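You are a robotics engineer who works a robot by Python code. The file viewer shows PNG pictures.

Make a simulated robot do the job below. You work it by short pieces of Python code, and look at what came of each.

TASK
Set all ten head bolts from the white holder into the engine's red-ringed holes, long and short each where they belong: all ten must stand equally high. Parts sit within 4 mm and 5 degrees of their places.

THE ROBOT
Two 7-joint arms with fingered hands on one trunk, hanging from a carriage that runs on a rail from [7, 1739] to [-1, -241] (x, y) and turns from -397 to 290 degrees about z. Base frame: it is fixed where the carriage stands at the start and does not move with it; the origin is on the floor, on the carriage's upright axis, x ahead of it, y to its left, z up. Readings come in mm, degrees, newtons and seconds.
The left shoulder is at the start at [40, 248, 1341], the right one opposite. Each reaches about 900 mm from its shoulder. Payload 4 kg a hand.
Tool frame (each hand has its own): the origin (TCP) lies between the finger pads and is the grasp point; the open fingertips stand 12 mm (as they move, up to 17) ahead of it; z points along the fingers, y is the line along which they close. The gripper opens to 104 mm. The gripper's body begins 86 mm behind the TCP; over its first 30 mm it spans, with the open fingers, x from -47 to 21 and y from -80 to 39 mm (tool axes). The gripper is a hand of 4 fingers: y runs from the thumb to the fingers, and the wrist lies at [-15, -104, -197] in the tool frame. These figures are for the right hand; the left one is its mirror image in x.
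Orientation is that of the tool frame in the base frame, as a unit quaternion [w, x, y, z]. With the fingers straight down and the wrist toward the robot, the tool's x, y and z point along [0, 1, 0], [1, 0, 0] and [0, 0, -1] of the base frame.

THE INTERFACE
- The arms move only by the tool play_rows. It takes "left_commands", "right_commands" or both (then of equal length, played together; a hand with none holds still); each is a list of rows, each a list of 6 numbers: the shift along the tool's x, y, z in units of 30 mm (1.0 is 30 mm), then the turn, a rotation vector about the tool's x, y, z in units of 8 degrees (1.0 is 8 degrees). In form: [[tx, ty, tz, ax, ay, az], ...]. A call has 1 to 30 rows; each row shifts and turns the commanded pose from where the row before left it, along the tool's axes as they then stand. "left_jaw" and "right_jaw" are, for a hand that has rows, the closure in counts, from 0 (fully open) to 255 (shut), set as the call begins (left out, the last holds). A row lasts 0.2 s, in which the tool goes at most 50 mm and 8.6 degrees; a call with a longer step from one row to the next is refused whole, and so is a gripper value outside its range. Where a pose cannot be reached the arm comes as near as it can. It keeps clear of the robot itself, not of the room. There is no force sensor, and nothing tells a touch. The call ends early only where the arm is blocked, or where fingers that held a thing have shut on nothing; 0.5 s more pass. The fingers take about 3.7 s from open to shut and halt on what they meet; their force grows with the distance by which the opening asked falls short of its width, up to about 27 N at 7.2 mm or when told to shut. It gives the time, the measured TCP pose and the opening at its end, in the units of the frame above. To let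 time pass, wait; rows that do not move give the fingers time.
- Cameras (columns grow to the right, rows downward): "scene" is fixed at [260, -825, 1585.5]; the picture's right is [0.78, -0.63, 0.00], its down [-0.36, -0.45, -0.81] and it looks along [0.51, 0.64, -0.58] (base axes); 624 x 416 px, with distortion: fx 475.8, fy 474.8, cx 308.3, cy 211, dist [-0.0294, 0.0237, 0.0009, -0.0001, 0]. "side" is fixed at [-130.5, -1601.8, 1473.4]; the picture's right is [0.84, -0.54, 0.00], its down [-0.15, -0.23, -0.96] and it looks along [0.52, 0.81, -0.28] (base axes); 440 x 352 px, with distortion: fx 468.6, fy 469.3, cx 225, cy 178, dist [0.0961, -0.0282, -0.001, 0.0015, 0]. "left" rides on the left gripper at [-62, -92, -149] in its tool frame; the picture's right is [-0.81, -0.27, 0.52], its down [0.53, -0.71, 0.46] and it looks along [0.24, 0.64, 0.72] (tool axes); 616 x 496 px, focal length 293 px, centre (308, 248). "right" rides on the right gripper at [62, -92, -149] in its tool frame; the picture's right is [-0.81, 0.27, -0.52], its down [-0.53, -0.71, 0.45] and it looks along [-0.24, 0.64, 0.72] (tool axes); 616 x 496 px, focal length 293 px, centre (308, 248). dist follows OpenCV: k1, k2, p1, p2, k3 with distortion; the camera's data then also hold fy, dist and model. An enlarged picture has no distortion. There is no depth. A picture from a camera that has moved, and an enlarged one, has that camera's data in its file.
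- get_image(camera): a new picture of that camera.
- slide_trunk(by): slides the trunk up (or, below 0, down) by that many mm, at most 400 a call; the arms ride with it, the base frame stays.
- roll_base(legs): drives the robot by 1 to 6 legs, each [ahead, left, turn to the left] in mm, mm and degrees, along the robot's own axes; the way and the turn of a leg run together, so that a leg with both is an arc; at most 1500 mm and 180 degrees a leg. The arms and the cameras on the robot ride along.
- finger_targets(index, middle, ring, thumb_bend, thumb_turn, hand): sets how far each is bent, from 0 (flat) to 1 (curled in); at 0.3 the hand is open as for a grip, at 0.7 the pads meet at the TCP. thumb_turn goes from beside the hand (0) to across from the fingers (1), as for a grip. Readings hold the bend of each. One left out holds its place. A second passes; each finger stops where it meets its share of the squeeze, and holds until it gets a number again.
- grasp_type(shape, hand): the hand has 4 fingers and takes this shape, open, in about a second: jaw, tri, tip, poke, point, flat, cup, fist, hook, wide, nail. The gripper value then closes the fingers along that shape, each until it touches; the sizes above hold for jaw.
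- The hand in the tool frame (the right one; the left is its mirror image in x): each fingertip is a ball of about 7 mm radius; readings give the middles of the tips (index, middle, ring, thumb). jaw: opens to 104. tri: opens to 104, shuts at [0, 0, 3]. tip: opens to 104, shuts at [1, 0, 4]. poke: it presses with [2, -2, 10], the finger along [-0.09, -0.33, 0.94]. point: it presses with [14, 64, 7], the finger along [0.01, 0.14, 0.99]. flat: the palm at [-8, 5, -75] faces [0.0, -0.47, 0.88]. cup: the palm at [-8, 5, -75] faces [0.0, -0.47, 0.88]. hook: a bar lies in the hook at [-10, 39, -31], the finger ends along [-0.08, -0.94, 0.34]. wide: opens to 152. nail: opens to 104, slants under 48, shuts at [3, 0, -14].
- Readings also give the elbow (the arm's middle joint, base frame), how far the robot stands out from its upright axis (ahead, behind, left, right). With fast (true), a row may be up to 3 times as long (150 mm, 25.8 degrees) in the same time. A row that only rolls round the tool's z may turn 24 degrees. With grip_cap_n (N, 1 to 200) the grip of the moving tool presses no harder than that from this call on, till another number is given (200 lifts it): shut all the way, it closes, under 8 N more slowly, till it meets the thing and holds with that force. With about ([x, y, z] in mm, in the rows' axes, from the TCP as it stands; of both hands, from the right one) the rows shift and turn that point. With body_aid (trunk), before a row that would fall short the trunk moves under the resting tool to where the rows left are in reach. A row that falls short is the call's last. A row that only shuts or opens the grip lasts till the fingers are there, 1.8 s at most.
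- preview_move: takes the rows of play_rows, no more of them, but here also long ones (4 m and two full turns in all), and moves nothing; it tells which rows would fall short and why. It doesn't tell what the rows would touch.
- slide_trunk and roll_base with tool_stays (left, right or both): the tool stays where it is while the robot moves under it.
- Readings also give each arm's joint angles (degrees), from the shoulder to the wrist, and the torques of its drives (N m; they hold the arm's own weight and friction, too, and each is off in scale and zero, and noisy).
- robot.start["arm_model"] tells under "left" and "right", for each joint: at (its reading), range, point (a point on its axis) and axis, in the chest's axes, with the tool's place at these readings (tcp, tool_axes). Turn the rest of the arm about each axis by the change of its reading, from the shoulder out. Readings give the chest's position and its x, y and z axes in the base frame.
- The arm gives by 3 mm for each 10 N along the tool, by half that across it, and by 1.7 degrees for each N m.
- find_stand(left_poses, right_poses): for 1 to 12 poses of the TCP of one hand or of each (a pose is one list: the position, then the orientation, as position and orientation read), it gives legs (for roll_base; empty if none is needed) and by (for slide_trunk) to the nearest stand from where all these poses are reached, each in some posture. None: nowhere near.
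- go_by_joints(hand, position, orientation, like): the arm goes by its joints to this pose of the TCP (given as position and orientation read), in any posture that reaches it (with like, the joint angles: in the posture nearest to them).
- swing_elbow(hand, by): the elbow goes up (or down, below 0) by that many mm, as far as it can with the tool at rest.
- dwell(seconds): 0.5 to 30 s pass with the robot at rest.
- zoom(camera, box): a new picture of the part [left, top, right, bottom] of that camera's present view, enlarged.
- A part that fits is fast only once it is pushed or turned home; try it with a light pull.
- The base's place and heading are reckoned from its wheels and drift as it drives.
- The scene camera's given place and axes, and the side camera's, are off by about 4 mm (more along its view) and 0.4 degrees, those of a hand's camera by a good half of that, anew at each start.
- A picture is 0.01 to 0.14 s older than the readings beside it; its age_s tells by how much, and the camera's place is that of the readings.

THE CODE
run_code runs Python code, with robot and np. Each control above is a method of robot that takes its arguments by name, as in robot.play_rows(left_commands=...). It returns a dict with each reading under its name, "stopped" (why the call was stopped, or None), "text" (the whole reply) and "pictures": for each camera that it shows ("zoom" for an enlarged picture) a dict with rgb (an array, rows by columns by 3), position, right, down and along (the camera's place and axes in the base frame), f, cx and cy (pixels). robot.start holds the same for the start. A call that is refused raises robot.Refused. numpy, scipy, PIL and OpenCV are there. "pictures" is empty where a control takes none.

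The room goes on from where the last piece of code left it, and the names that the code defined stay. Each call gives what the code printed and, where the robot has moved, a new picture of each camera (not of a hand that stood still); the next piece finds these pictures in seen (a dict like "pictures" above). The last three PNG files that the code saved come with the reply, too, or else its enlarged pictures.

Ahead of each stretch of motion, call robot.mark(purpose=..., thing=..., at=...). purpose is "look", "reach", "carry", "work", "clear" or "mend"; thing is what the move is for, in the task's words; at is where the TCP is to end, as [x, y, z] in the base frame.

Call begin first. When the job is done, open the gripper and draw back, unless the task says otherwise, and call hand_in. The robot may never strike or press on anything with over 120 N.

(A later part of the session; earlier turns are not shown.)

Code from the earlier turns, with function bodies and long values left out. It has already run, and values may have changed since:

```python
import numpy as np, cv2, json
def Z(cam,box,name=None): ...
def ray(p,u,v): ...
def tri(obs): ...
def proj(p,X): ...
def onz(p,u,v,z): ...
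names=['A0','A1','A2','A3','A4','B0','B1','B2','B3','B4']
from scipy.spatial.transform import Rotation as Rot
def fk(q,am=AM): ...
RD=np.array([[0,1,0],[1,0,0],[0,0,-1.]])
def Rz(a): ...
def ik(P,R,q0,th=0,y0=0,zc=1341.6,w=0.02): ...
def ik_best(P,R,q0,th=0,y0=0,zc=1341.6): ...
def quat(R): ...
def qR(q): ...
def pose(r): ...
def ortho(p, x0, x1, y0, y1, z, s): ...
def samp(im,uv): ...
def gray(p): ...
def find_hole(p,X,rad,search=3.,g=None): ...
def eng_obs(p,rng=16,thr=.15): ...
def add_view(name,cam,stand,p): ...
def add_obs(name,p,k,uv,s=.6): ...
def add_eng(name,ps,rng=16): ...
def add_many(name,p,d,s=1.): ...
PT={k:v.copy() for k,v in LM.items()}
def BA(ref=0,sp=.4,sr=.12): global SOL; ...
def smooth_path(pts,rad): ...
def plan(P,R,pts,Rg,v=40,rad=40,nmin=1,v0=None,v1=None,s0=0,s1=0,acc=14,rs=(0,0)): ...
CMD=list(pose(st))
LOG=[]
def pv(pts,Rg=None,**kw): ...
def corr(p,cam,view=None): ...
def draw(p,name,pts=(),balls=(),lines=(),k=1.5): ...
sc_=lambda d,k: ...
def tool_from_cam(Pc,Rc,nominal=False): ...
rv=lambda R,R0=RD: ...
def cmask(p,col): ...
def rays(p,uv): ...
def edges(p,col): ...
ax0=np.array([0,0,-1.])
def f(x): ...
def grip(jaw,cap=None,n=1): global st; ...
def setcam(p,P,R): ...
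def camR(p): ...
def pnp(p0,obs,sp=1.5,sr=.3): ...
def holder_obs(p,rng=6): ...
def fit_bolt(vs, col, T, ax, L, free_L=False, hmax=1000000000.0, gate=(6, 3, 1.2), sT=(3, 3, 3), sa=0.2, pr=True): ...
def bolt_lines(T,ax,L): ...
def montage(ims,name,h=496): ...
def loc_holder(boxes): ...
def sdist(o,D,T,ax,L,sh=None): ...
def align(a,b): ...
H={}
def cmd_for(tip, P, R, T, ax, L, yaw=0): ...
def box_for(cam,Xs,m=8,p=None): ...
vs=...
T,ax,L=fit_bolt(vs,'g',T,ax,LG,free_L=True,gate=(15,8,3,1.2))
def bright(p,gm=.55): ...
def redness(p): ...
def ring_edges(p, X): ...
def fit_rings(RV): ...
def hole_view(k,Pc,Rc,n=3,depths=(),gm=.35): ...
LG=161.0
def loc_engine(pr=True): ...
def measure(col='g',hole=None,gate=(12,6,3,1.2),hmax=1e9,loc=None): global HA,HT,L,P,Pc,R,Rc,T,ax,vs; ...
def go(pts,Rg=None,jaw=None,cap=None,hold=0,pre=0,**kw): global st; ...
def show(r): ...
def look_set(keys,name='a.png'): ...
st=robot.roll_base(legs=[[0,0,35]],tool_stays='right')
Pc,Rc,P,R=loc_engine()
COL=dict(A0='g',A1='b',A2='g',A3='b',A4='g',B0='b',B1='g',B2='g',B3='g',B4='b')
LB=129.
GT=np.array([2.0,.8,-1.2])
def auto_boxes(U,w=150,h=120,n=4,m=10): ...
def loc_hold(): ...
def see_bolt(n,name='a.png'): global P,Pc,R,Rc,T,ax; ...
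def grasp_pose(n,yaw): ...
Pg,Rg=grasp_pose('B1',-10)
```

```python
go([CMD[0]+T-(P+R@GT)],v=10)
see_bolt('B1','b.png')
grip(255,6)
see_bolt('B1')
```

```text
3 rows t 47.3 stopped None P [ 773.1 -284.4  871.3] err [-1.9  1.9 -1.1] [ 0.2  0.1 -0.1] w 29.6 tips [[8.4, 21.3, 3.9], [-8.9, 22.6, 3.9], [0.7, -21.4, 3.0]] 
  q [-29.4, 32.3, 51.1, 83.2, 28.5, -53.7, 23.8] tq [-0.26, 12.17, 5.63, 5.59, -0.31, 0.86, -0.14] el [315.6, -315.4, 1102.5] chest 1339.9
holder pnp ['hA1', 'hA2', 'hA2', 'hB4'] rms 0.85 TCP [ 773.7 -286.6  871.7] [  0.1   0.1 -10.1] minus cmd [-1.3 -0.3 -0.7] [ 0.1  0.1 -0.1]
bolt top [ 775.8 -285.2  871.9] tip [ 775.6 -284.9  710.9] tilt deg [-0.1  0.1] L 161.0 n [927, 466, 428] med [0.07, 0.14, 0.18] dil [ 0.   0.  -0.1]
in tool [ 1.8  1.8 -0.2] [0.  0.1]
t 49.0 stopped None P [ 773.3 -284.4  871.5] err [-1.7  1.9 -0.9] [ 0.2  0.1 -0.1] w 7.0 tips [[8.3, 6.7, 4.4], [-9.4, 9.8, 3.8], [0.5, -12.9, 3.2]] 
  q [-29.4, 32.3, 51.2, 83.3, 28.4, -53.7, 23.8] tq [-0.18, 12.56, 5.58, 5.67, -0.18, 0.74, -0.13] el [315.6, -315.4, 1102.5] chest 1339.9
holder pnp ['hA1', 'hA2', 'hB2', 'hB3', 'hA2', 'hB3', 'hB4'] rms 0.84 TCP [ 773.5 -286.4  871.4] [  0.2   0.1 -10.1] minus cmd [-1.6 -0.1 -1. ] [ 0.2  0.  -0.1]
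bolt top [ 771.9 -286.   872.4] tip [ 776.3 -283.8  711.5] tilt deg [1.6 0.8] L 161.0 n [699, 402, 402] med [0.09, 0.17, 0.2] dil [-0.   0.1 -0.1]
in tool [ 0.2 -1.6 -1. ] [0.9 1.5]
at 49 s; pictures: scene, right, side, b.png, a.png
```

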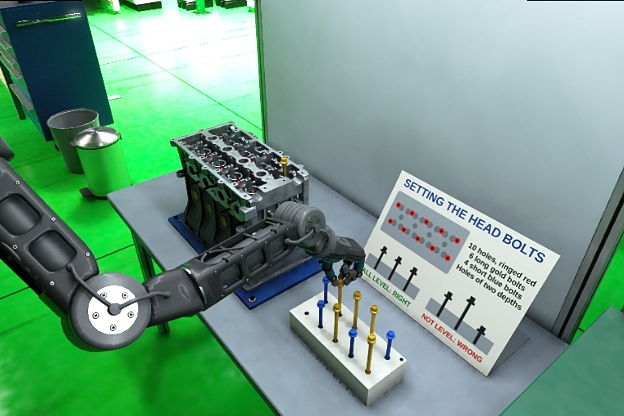

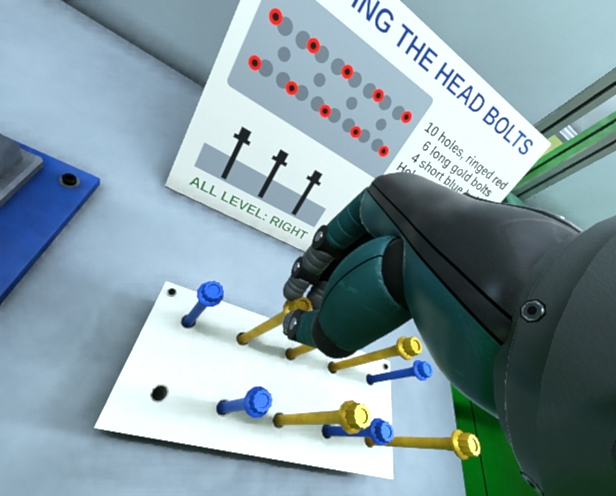

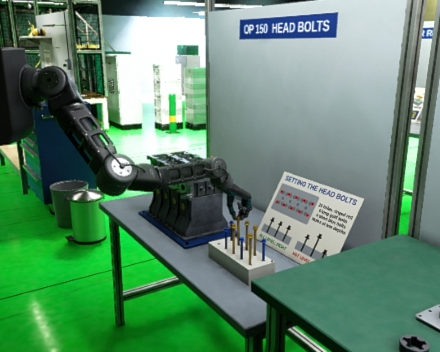

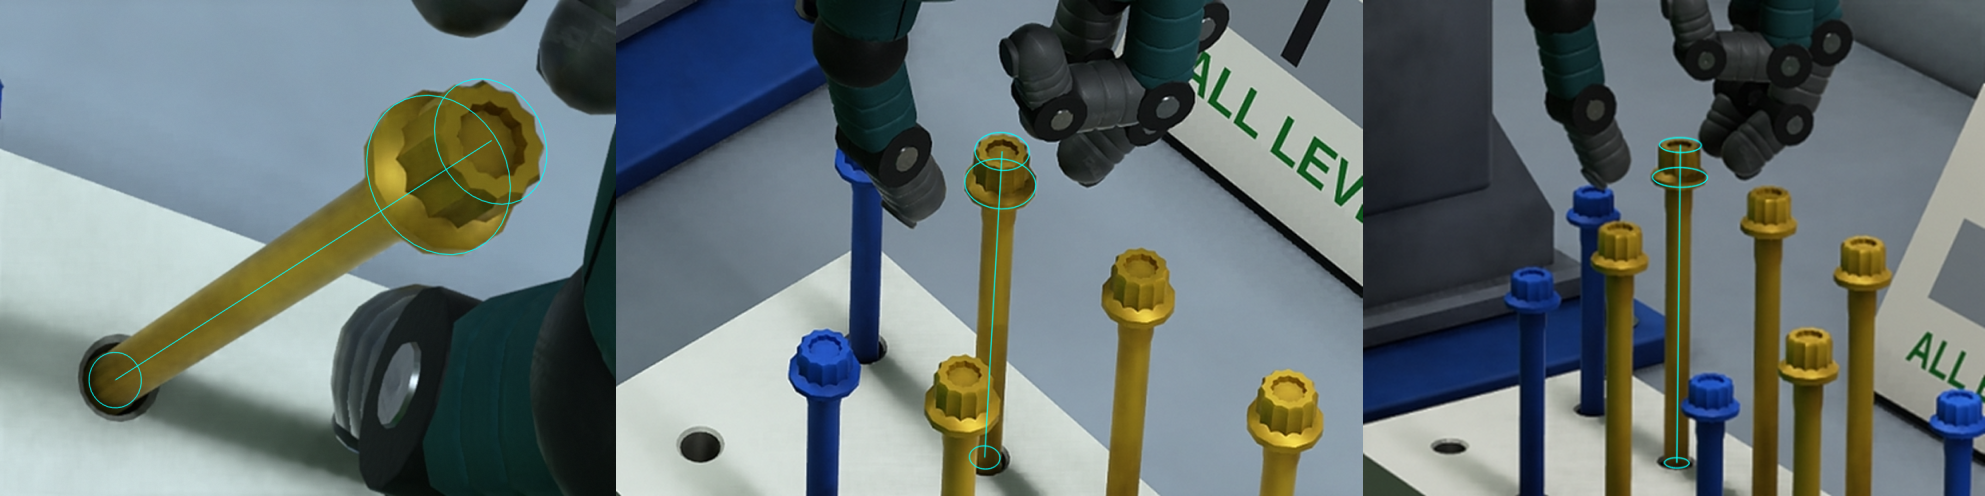

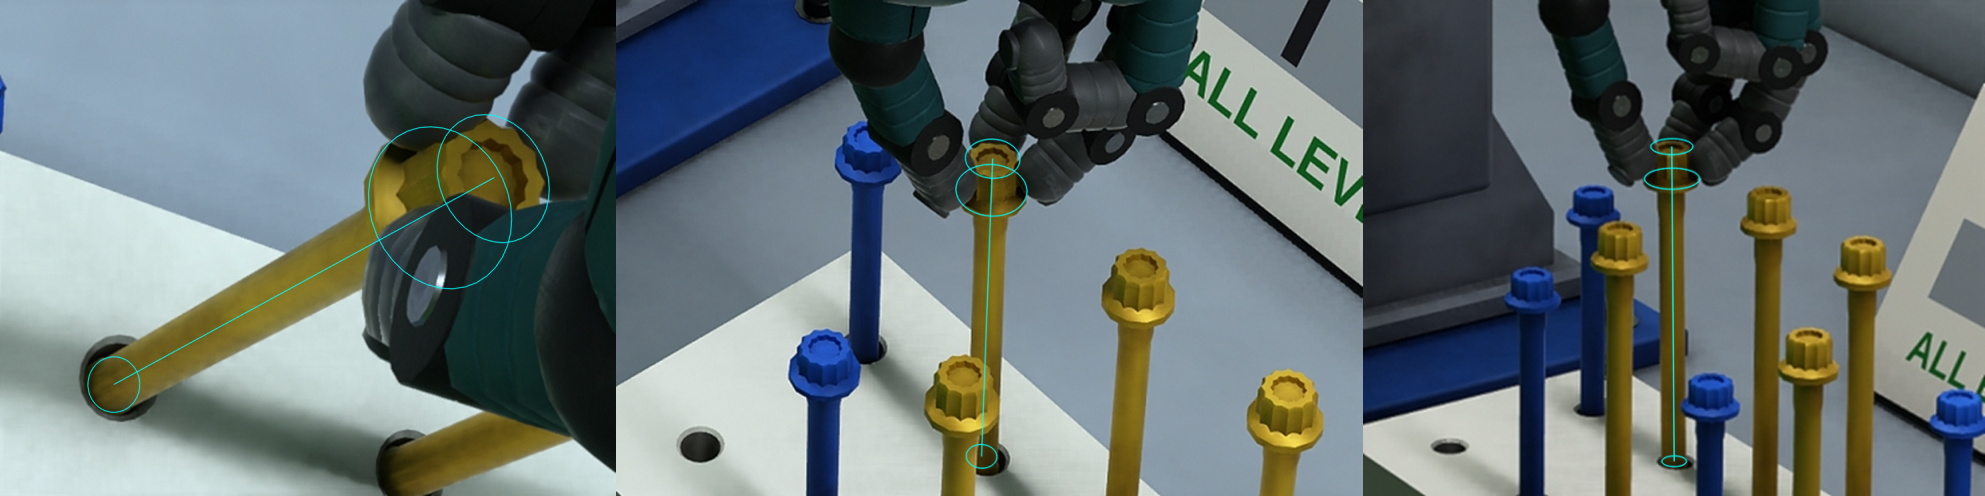

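```python
robot.mark(purpose='carry',thing='second long head bolt to a red-ringed hole',at=[821,54,1040])
HT=R.T@(T-P);HA=R.T@ax
dxy=np.r_[(PT['hB1']-T)[:2]*.7,0]
go([CMD[0]+dxy+[0,0,30],CMD[0]+dxy+[0,0,190]],v=38,v0=14,s0=55,rad=15)
measure('g',loc=loc_hold())
```

```text
10 rows t 51.5 stopped None P [ 777.  -284.1 1063.5] err [-1.4  2.1  1.1] [ 0.2  0.1 -0.1] w 7.2 tips [[9.3, 6.5, 4.6], [-9.0, 9.2, 2.8], [0.5, -11.8, 2.1]] 
  q [-36.5, 40.9, 68.0, 99.5, 37.8, -77.7, 24.8] tq [-0.68, 13.21, 6.51, 4.45, -0.27, 0.82, -0.14] el [343.2, -354.6, 1151.8] chest 1340.0
holder pnp ['hA0', 'hA1', 'hA2', 'hB1', 'hB3', 'hA1', 'hA2', 'hA4', 'hB1', 'hB3', 'hB4'] rms 0.92 TCP [ 776.8 -287.2 1063.5] [  0.2   0.2 -10.1] minus cmd [-1.6 -1.   1.1] [ 0.2  0.1 -0.1]
bolt top [ 775.5 -287.1 1063.7] tip [ 769.2 -284.7  902.8] tilt deg [-2.3  0.9] L 161.0 n [938, 697, 554] med [0.09, 0.12, 0.18] dil [ 0.1  0.1 -0.1]
in tool [-0.2 -1.3 -0.1] [ 0.3 -2.2] ball depth [4.5, 2.5, 2.6]
at 52 s; pictures: scene, right, side, a.png
```

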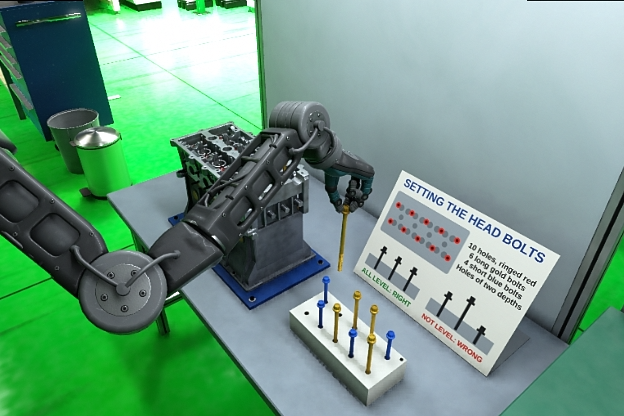

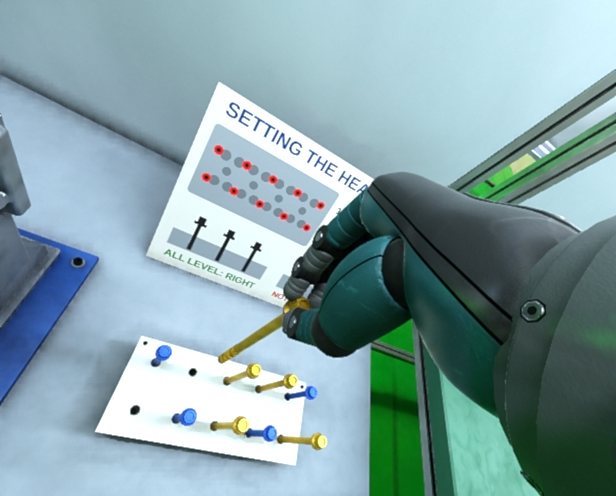

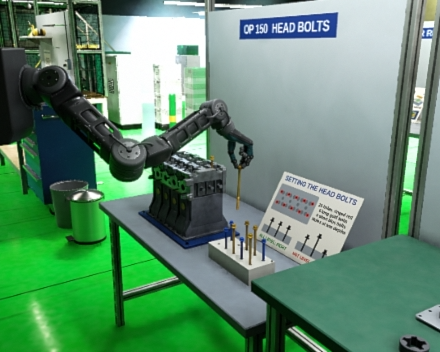

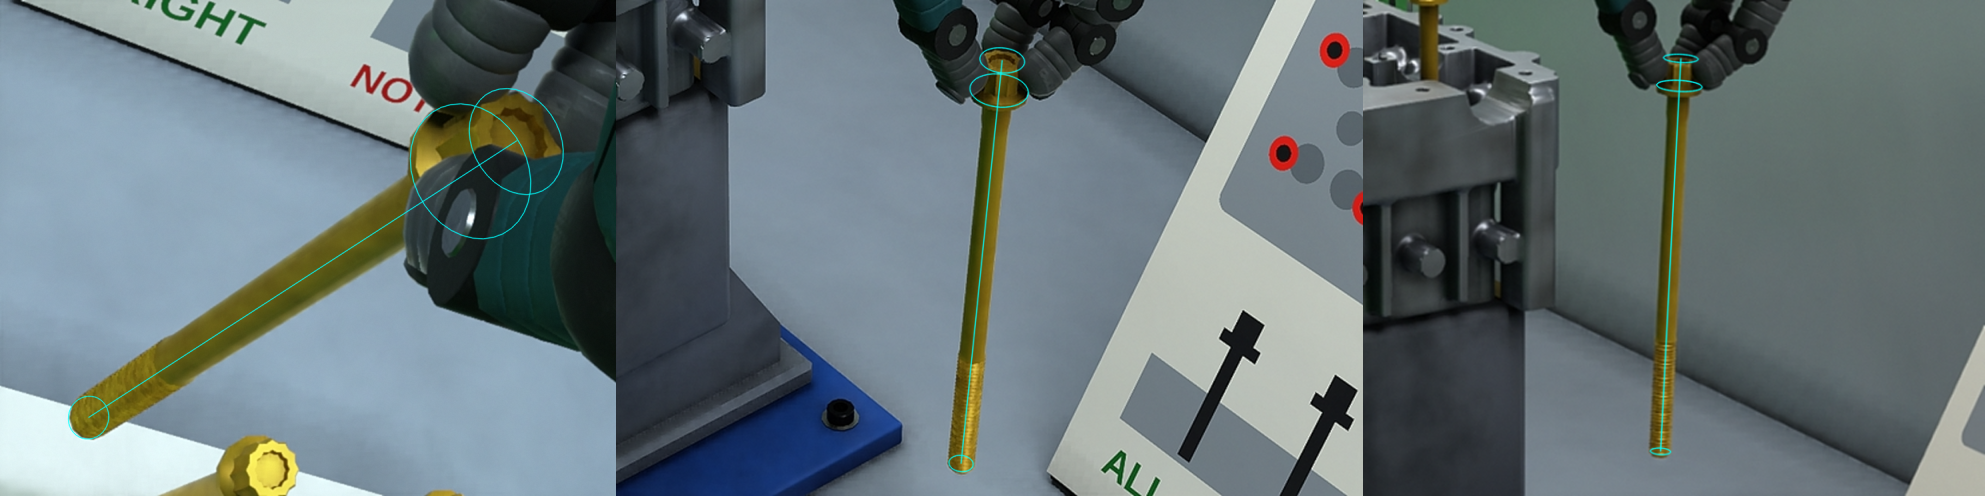

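```python
Pg,Rg=cmd_for(np.r_[H['F1'][:2],1050],P,R,T,ax,L,yaw=-15)
go([[778,-230,1235],[790,-20,1235],Pg],Rg,v=38,rad=[90,50],acc=10)
measure('g','F1');print(Pc)
montage([i for i in [hole_view(k,Pc,Rc,depths=(53.5,85.5)) for k in ('N2','F2','N3','F3')] if i is not None],'b.png')
```

```text
16 rows t 55.1 stopped None P [ 823.8   56.4 1210.2] err [-0.1  1.9  0.4] [0.1 0.6 0.1] w 5.2 tips [[8.8, 5.7, 3.8], [-8.5, 9.2, 3.9], [-0.1, -12.4, 2.1]] 
  q [-42.2, 108.3, 39.8, 86.2, 64.7, -86.6, 89.4] tq [16.2, 10.01, 7.89, -1.73, -1.1, 0.18, -0.09] el [529.9, -205.4, 1414.1] chest 1340.2
engine pnp 18 12 rms 0.35 TCP [ 823.6   54.2 1209.7] [ -1.   -1.9 -24.8] minus cmd [-0.3 -0.3 -0.1] [0.  0.4 0.2]
bolt top [ 823.2   53.1 1207.9] tip [ 817.4   60.  1047.2] tilt deg [-2.1  2.5] L 161.0 n [954, 642, 523] med [0.1, 0.26, 0.28] dil [ 0.1 -0.2 -0.4]
in tool [-1.1  0.1  1.8] [ 2.  -4.9] ball depth [1.9, 1.1, 1.4]
tip-hole [-3.6  6.1 82.7] axis at ring [-6.6  9.7]
[ 761.5  153.3 1357.5]
at 55 s; pictures: scene, right, side, a.png, b.png
```

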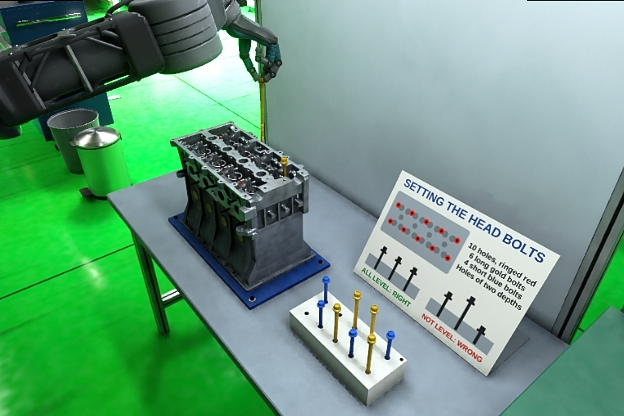

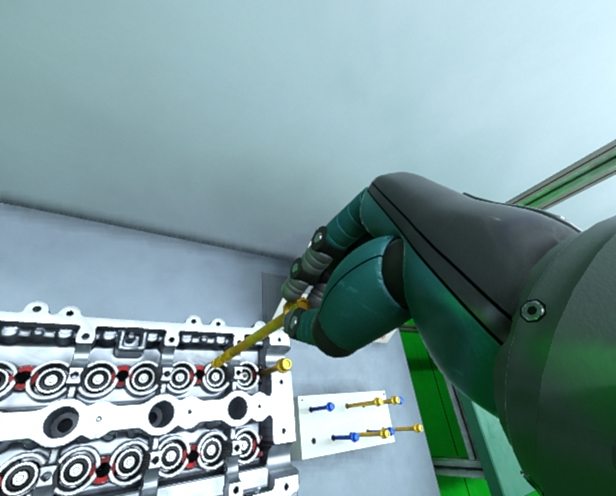

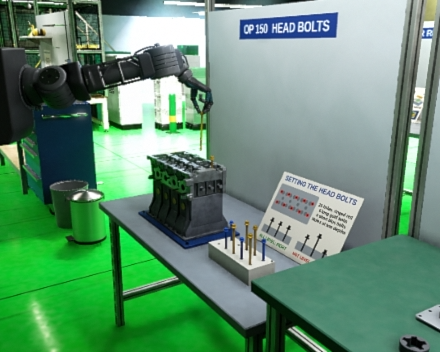

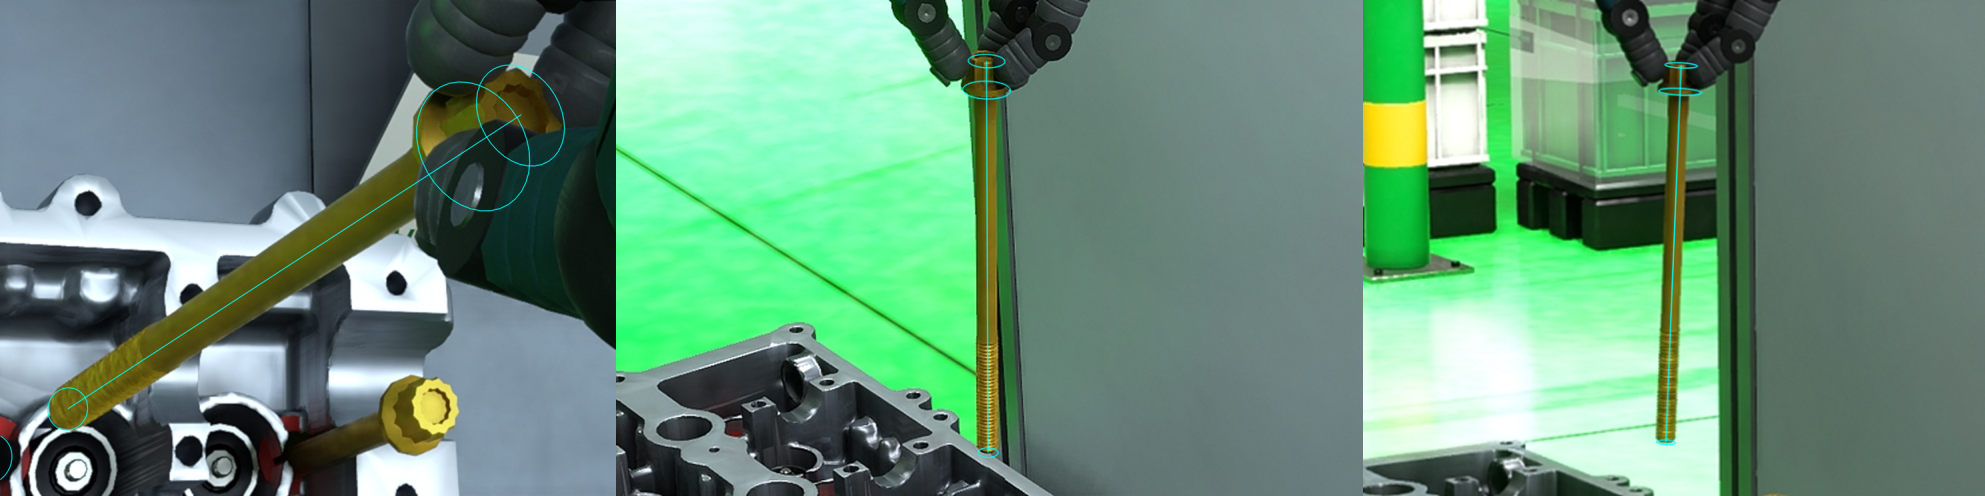

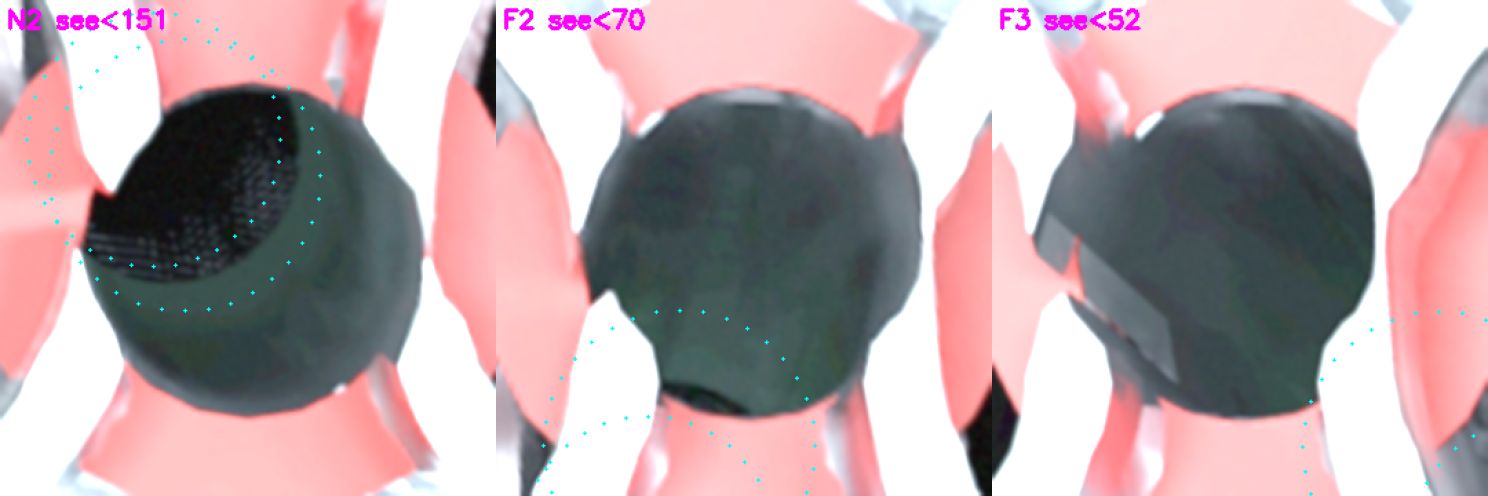

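```python
def closeup(name='b.png'):
    cs_=[setcam(Z('right',[270,275,330,335]),Pc,Rc),corr(Z('scene',box_for('scene',[T],14)),'scene'),corr(Z('side',box_for('side',[T],9)),'side')]
    tips=[P+R@np.array(st['right_fingertips'][i]) for i in (0,1,3)]
    montage([draw(bright(p),None,balls=[(t,7) for t in tips],lines=bolt_lines(T,ax,L)[:2]) for p in cs_],name);return cs_
cs_=closeup()
montage([np.dstack([cmask(p,'g')*255]*3) for p in vs],'c.png')
```

```text
at 55 s; pictures: b.png, c.png
```

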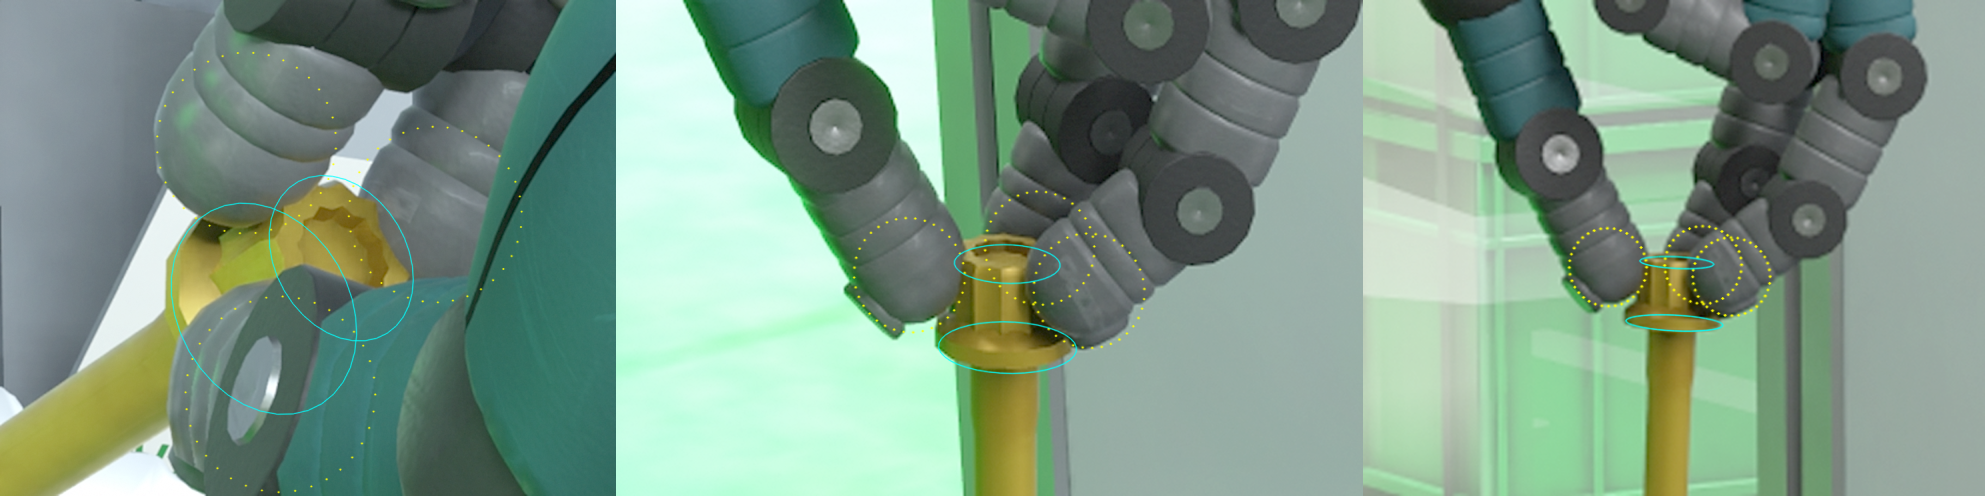

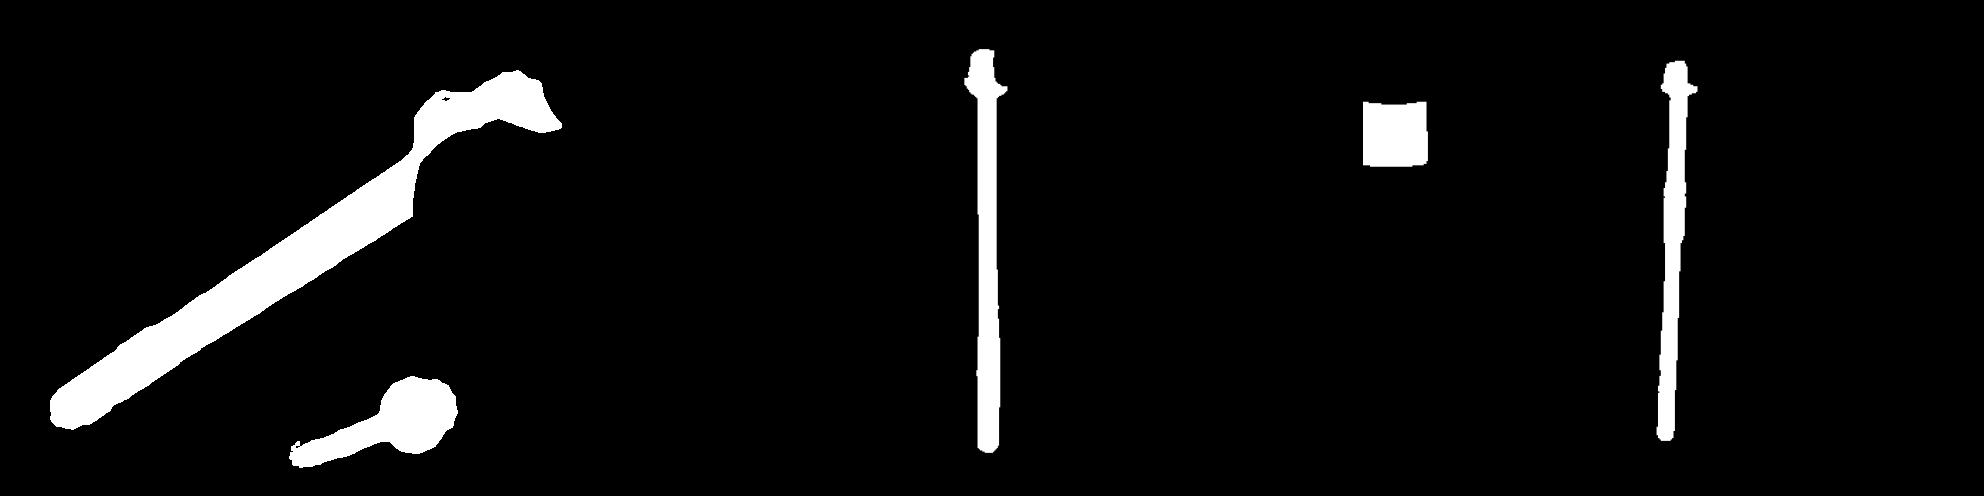

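```python
Pg,Rg=cmd_for(H['F1']+[0,0,8],P,R,T,ax,L)
go([np.r_[Pg[:2],Pg[2]+35],Pg],Rg,v=24,rad=20,rs=(0,25),acc=10)
measure('g','F1')
```

```text
6 rows t 56.7 stopped None P [ 821.4   56.6 1135. ] err [-0.3  1.3 -0.3] [0.1 0.3 0. ] w 5.9 tips [[8.8, 5.7, 3.8], [-8.8, 8.2, 2.6], [-0.1, -12.4, 2.1]] 
  q [-50.1, 108.5, 37.5, 88.7, 59.9, -81.1, 97.7] tq [15.53, 8.85, 7.56, -1.9, -1.01, 0.02, -0.11] el [530.6, -197.6, 1399.9] chest 1340.0
engine pnp 16 11 rms 0.28 TCP [ 821.2   54.6 1135.8] [ -2.7  -4.6 -24.8] minus cmd [-0.5 -0.8  0.5] [0.2 0.1 0.1]
bolt top [ 820.6   53.7 1134.3] tip [820.5  48.6 973.4] tilt deg [-0.  -1.8] L 161.0 n [866, 649, 500] med [0.11, 0.18, 0.27] dil [ 0.1  0.1 -0.5]
in tool [-0.9 -0.2  1.5] [-0.  -4.3] ball depth [1.8, 0.4, 1.5]
tip-hole [-0.5 -5.3  8.9] axis at ring [-0.5 -5.6]
at 57 s; pictures: scene, right, side, a.png
```

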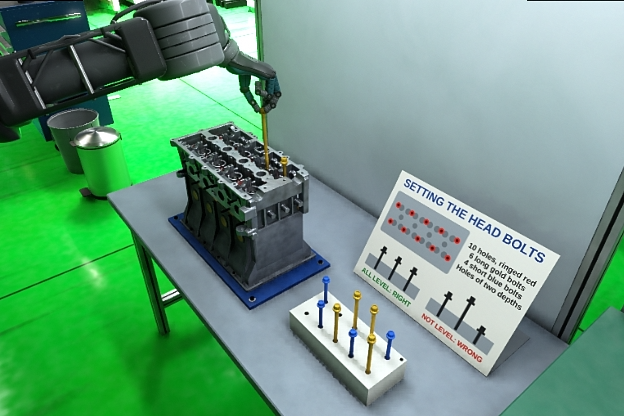

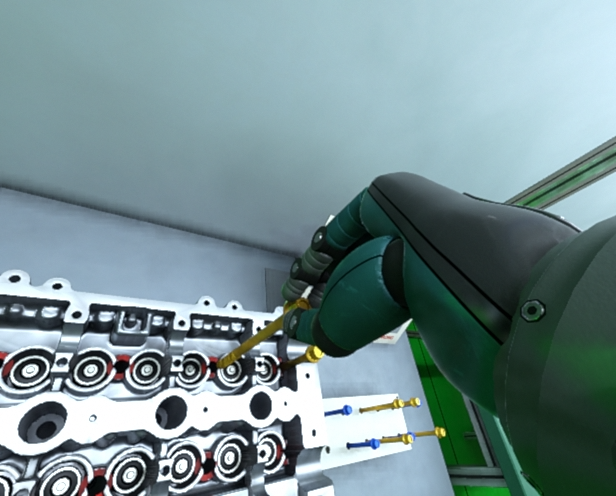

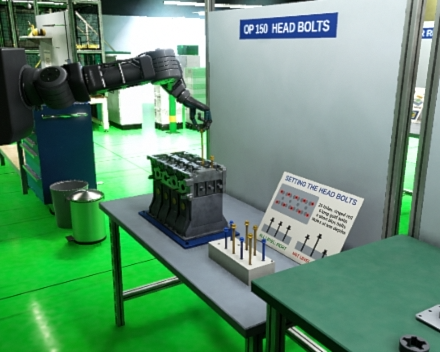

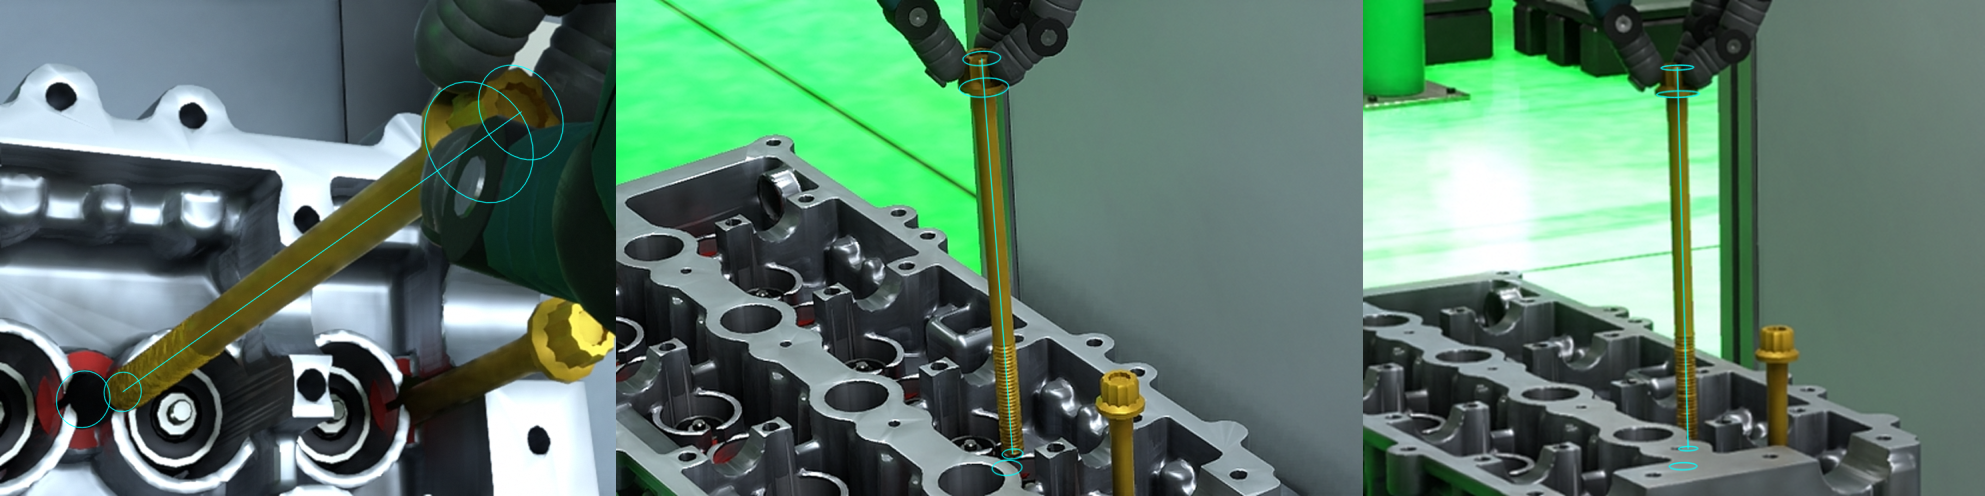

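```python
Pg,Rg=cmd_for(H['F1']+[0,0,4],P,R,T,ax,L)
go([Pg],Rg,v=4,nmin=2)
measure('g','F1')
```

```text
2 rows t 57.6 stopped None P [ 823.5   56.6 1130.3] err [ 1.4  1.1 -0.2] [ 0.1 -0.   0.2] w 5.9 tips [[8.8, 5.7, 3.8], [-8.8, 8.2, 2.6], [-0.1, -12.4, 2.1]] 
  q [-50.0, 107.4, 37.4, 89.3, 59.3, -79.7, 98.7] tq [15.82, 8.87, 7.59, -1.83, -1.07, -0.03, -0.15] el [532.4, -205.3, 1397.5] chest 1340.0
engine pnp 14 9 rms 0.30 TCP [ 821.9   54.8 1130.9] [ -1.1  -4.5 -24.8] minus cmd [-0.2 -0.6  0.4] [ 0.  -0.1  0.2]
bolt top [ 821.3   54.  1129.1] tip [822.2  52.2 968.2] tilt deg [ 0.3 -0.7] L 161.0 n [896, 623, 465] med [0.12, 0.22, 0.36] dil [ 0.1  0.  -0.6]
in tool [-1.  -0.3  1.7] [-0.4 -4. ] ball depth [1.6, 0.3, 1.2]
tip-hole [ 1.2 -1.7  3.7] axis at ring [ 1.2 -1.8]
at 58 s; pictures: scene, right, side, a.png
```

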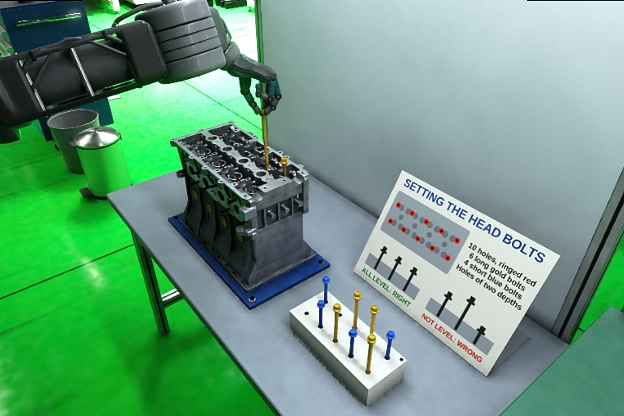

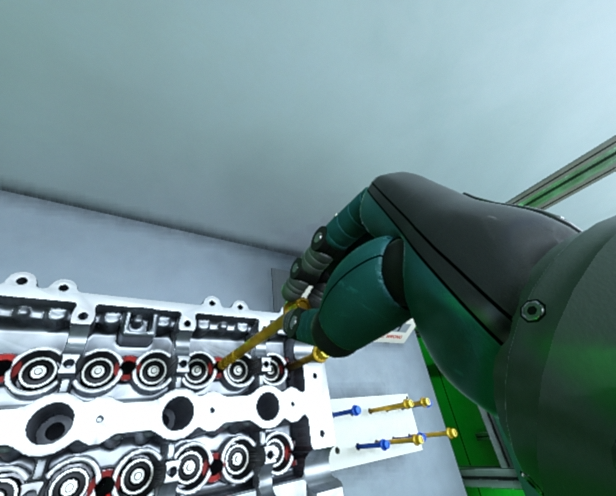

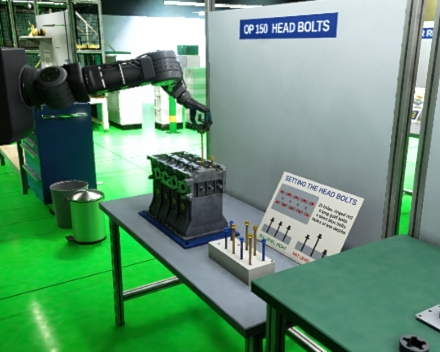

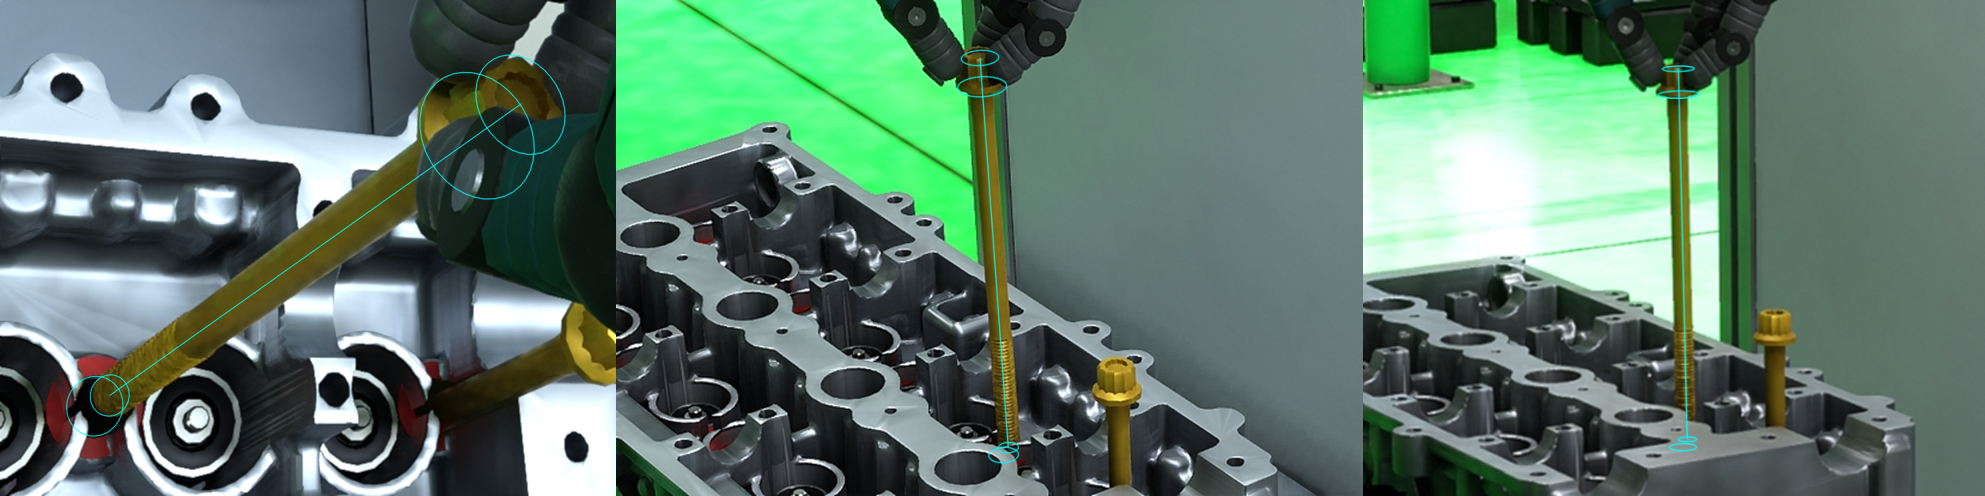

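```python
DEEP,SHAL=85.3,53.3
def enter(col,k,dz=8):
    e=T+ax*L-H[k];c=CMD[0]-np.r_[e[:2]*.9,0]
    go([c+[0,0,-min(1,e[2]/3)],c+[0,0,-e[2]-dz]],v=4.5,rad=1)
    measure(col,k,hmax=L-12)
    d=H[k][2]-(T+ax*L)[2];print('== depth %.1f'%d);return d>4.5
def sink(col,k,depth,v=16):
    Pg,Rg=cmd_for(H[k]-[0,0,depth],P,R,T,ax,L)
    go([np.r_[Pg[:2],max(Pg[2]+1,CMD[0][2]-15)],Pg],Rg,v=v,v1=6,s1=7,rad=8)
    measure(col,k,hmax=L-depth)
    d=H[k][2]-(T+ax*L)[2];print('== depth %.1f of %.1f asked'%(d,depth));return d
if enter('g','F1'): sink('g','F1',SHAL+9)
```

```text
3 rows t 58.6 stopped None P [ 821.2   60.4 1124.1] err [0.2 3.3 5.4] [ 0.  -0.2  0.3] w 7.3 tips [[8.8, 5.2, 3.1], [-8.8, 8.1, 2.1], [-0.1, -12.1, 3.3]] 
  q [-50.9, 107.9, 37.1, 89.5, 59.0, -78.9, 99.9] tq [10.22, 6.19, 4.1, -0.92, 0.55, 0.13, -0.23] el [534.2, -199.9, 1395.1] chest 1340.2
engine pnp 17 12 rms 0.30 TCP [ 821.7   57.9 1124.5] [ -1.   -4.8 -24.7] minus cmd [0.7 0.8 5.8] [ 0.1 -0.4  0.3]
bolt top [ 820.5   57.4 1124.3] tip [824.3  57.2 963.3] tilt deg [ 1.3 -0.1] L 161.0 n [838, 607, 487] med [0.11, 0.22, 0.35] dil [ 0.1  0.  -0.4]
in tool [-0.9 -0.9  0.2] [ 0.4 -3.6] ball depth [2.6, 1.3, 3.9]
tip-hole [ 3.2  3.3 -1.1] axis at ring [3.2 3.3]
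== depth 1.1
at 59 s; pictures: scene, right, side, a.png
```

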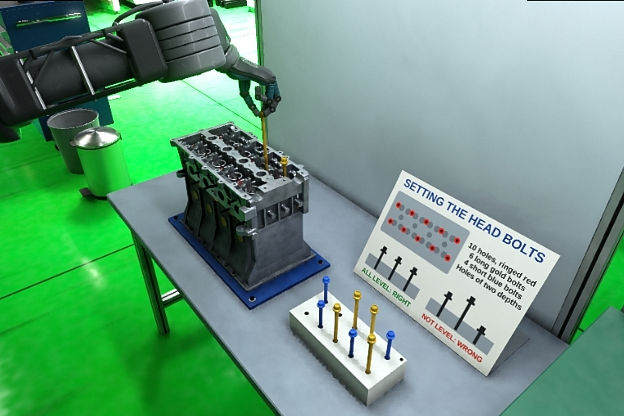

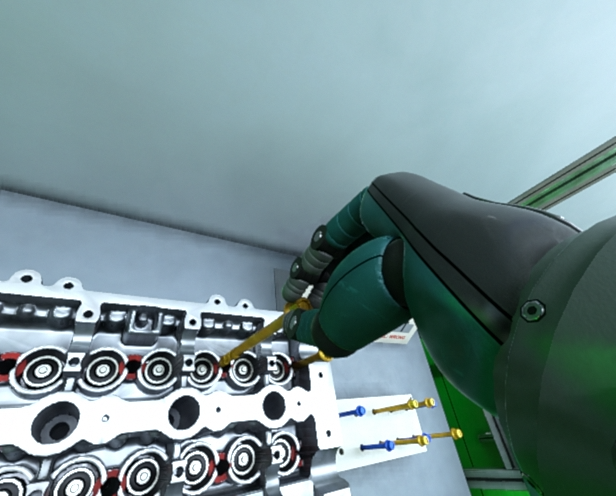

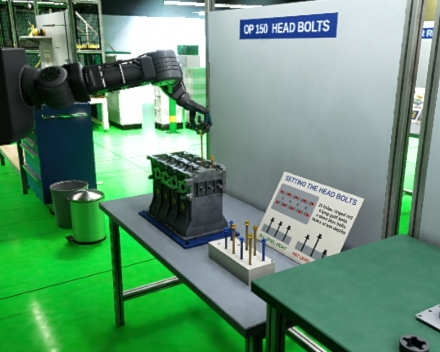

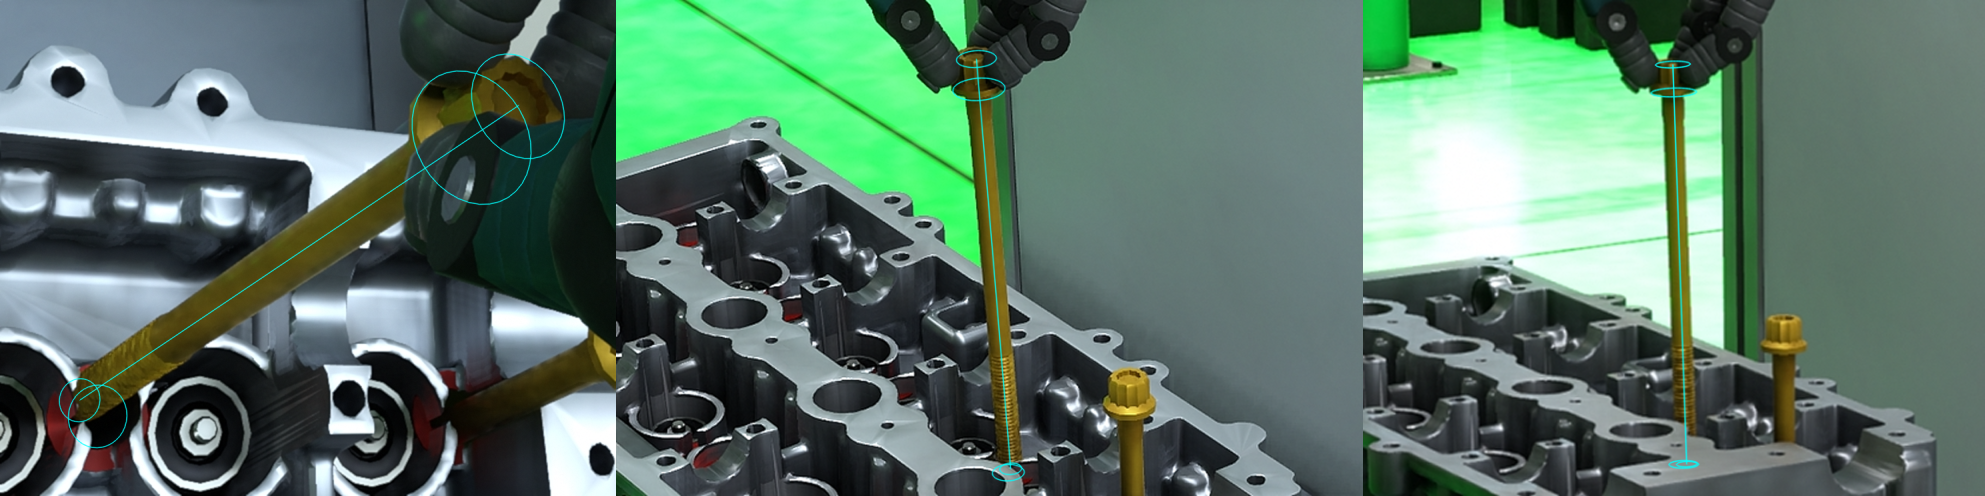

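```python
robot.mark(purpose='mend',thing='long head bolt that touched the ring',at=[821,55,1128])
go([CMD[0]+[-.8,-.8,8.5]],v=5)
measure('g','F1')
```

```text
2 rows t 59.3 stopped None P [ 819.2   56.9 1127.6] err [-1.   0.6  0.4] [0.  0.2 0.2] w 5.9 tips [[8.9, 6.7, 3.2], [-8.4, 9.0, 3.7], [0.9, -11.4, 1.8]] 
  q [-49.9, 107.2, 36.9, 90.0, 59.0, -79.7, 99.3] tq [15.59, 8.84, 7.84, -1.74, -0.91, -0.03, -0.18] el [532.5, -204.0, 1395.8] chest 1340.5
engine pnp 14 9 rms 0.34 TCP [ 819.5   54.2 1126.1] [ -1.2  -4.5 -24.9] minus cmd [-0.7 -2.1 -1.2] [-0.1 -0.1  0.2]
bolt top [ 818.7   53.7 1125. ] tip [821.1  61.3 964.2] tilt deg [0.8 2.7] L 161.0 n [921, 612, 400] med [0.12, 0.22, 0.55] dil [ 0.1  0.1 -0.3]
in tool [-0.8 -0.6  1.1] [ 3. -5.] ball depth [2.0, 1.4, 1.8]
tip-hole [ 0.   7.4 -0.3] axis at ring [0.  7.3]
at 59 s; pictures: scene, right, side, a.png
```

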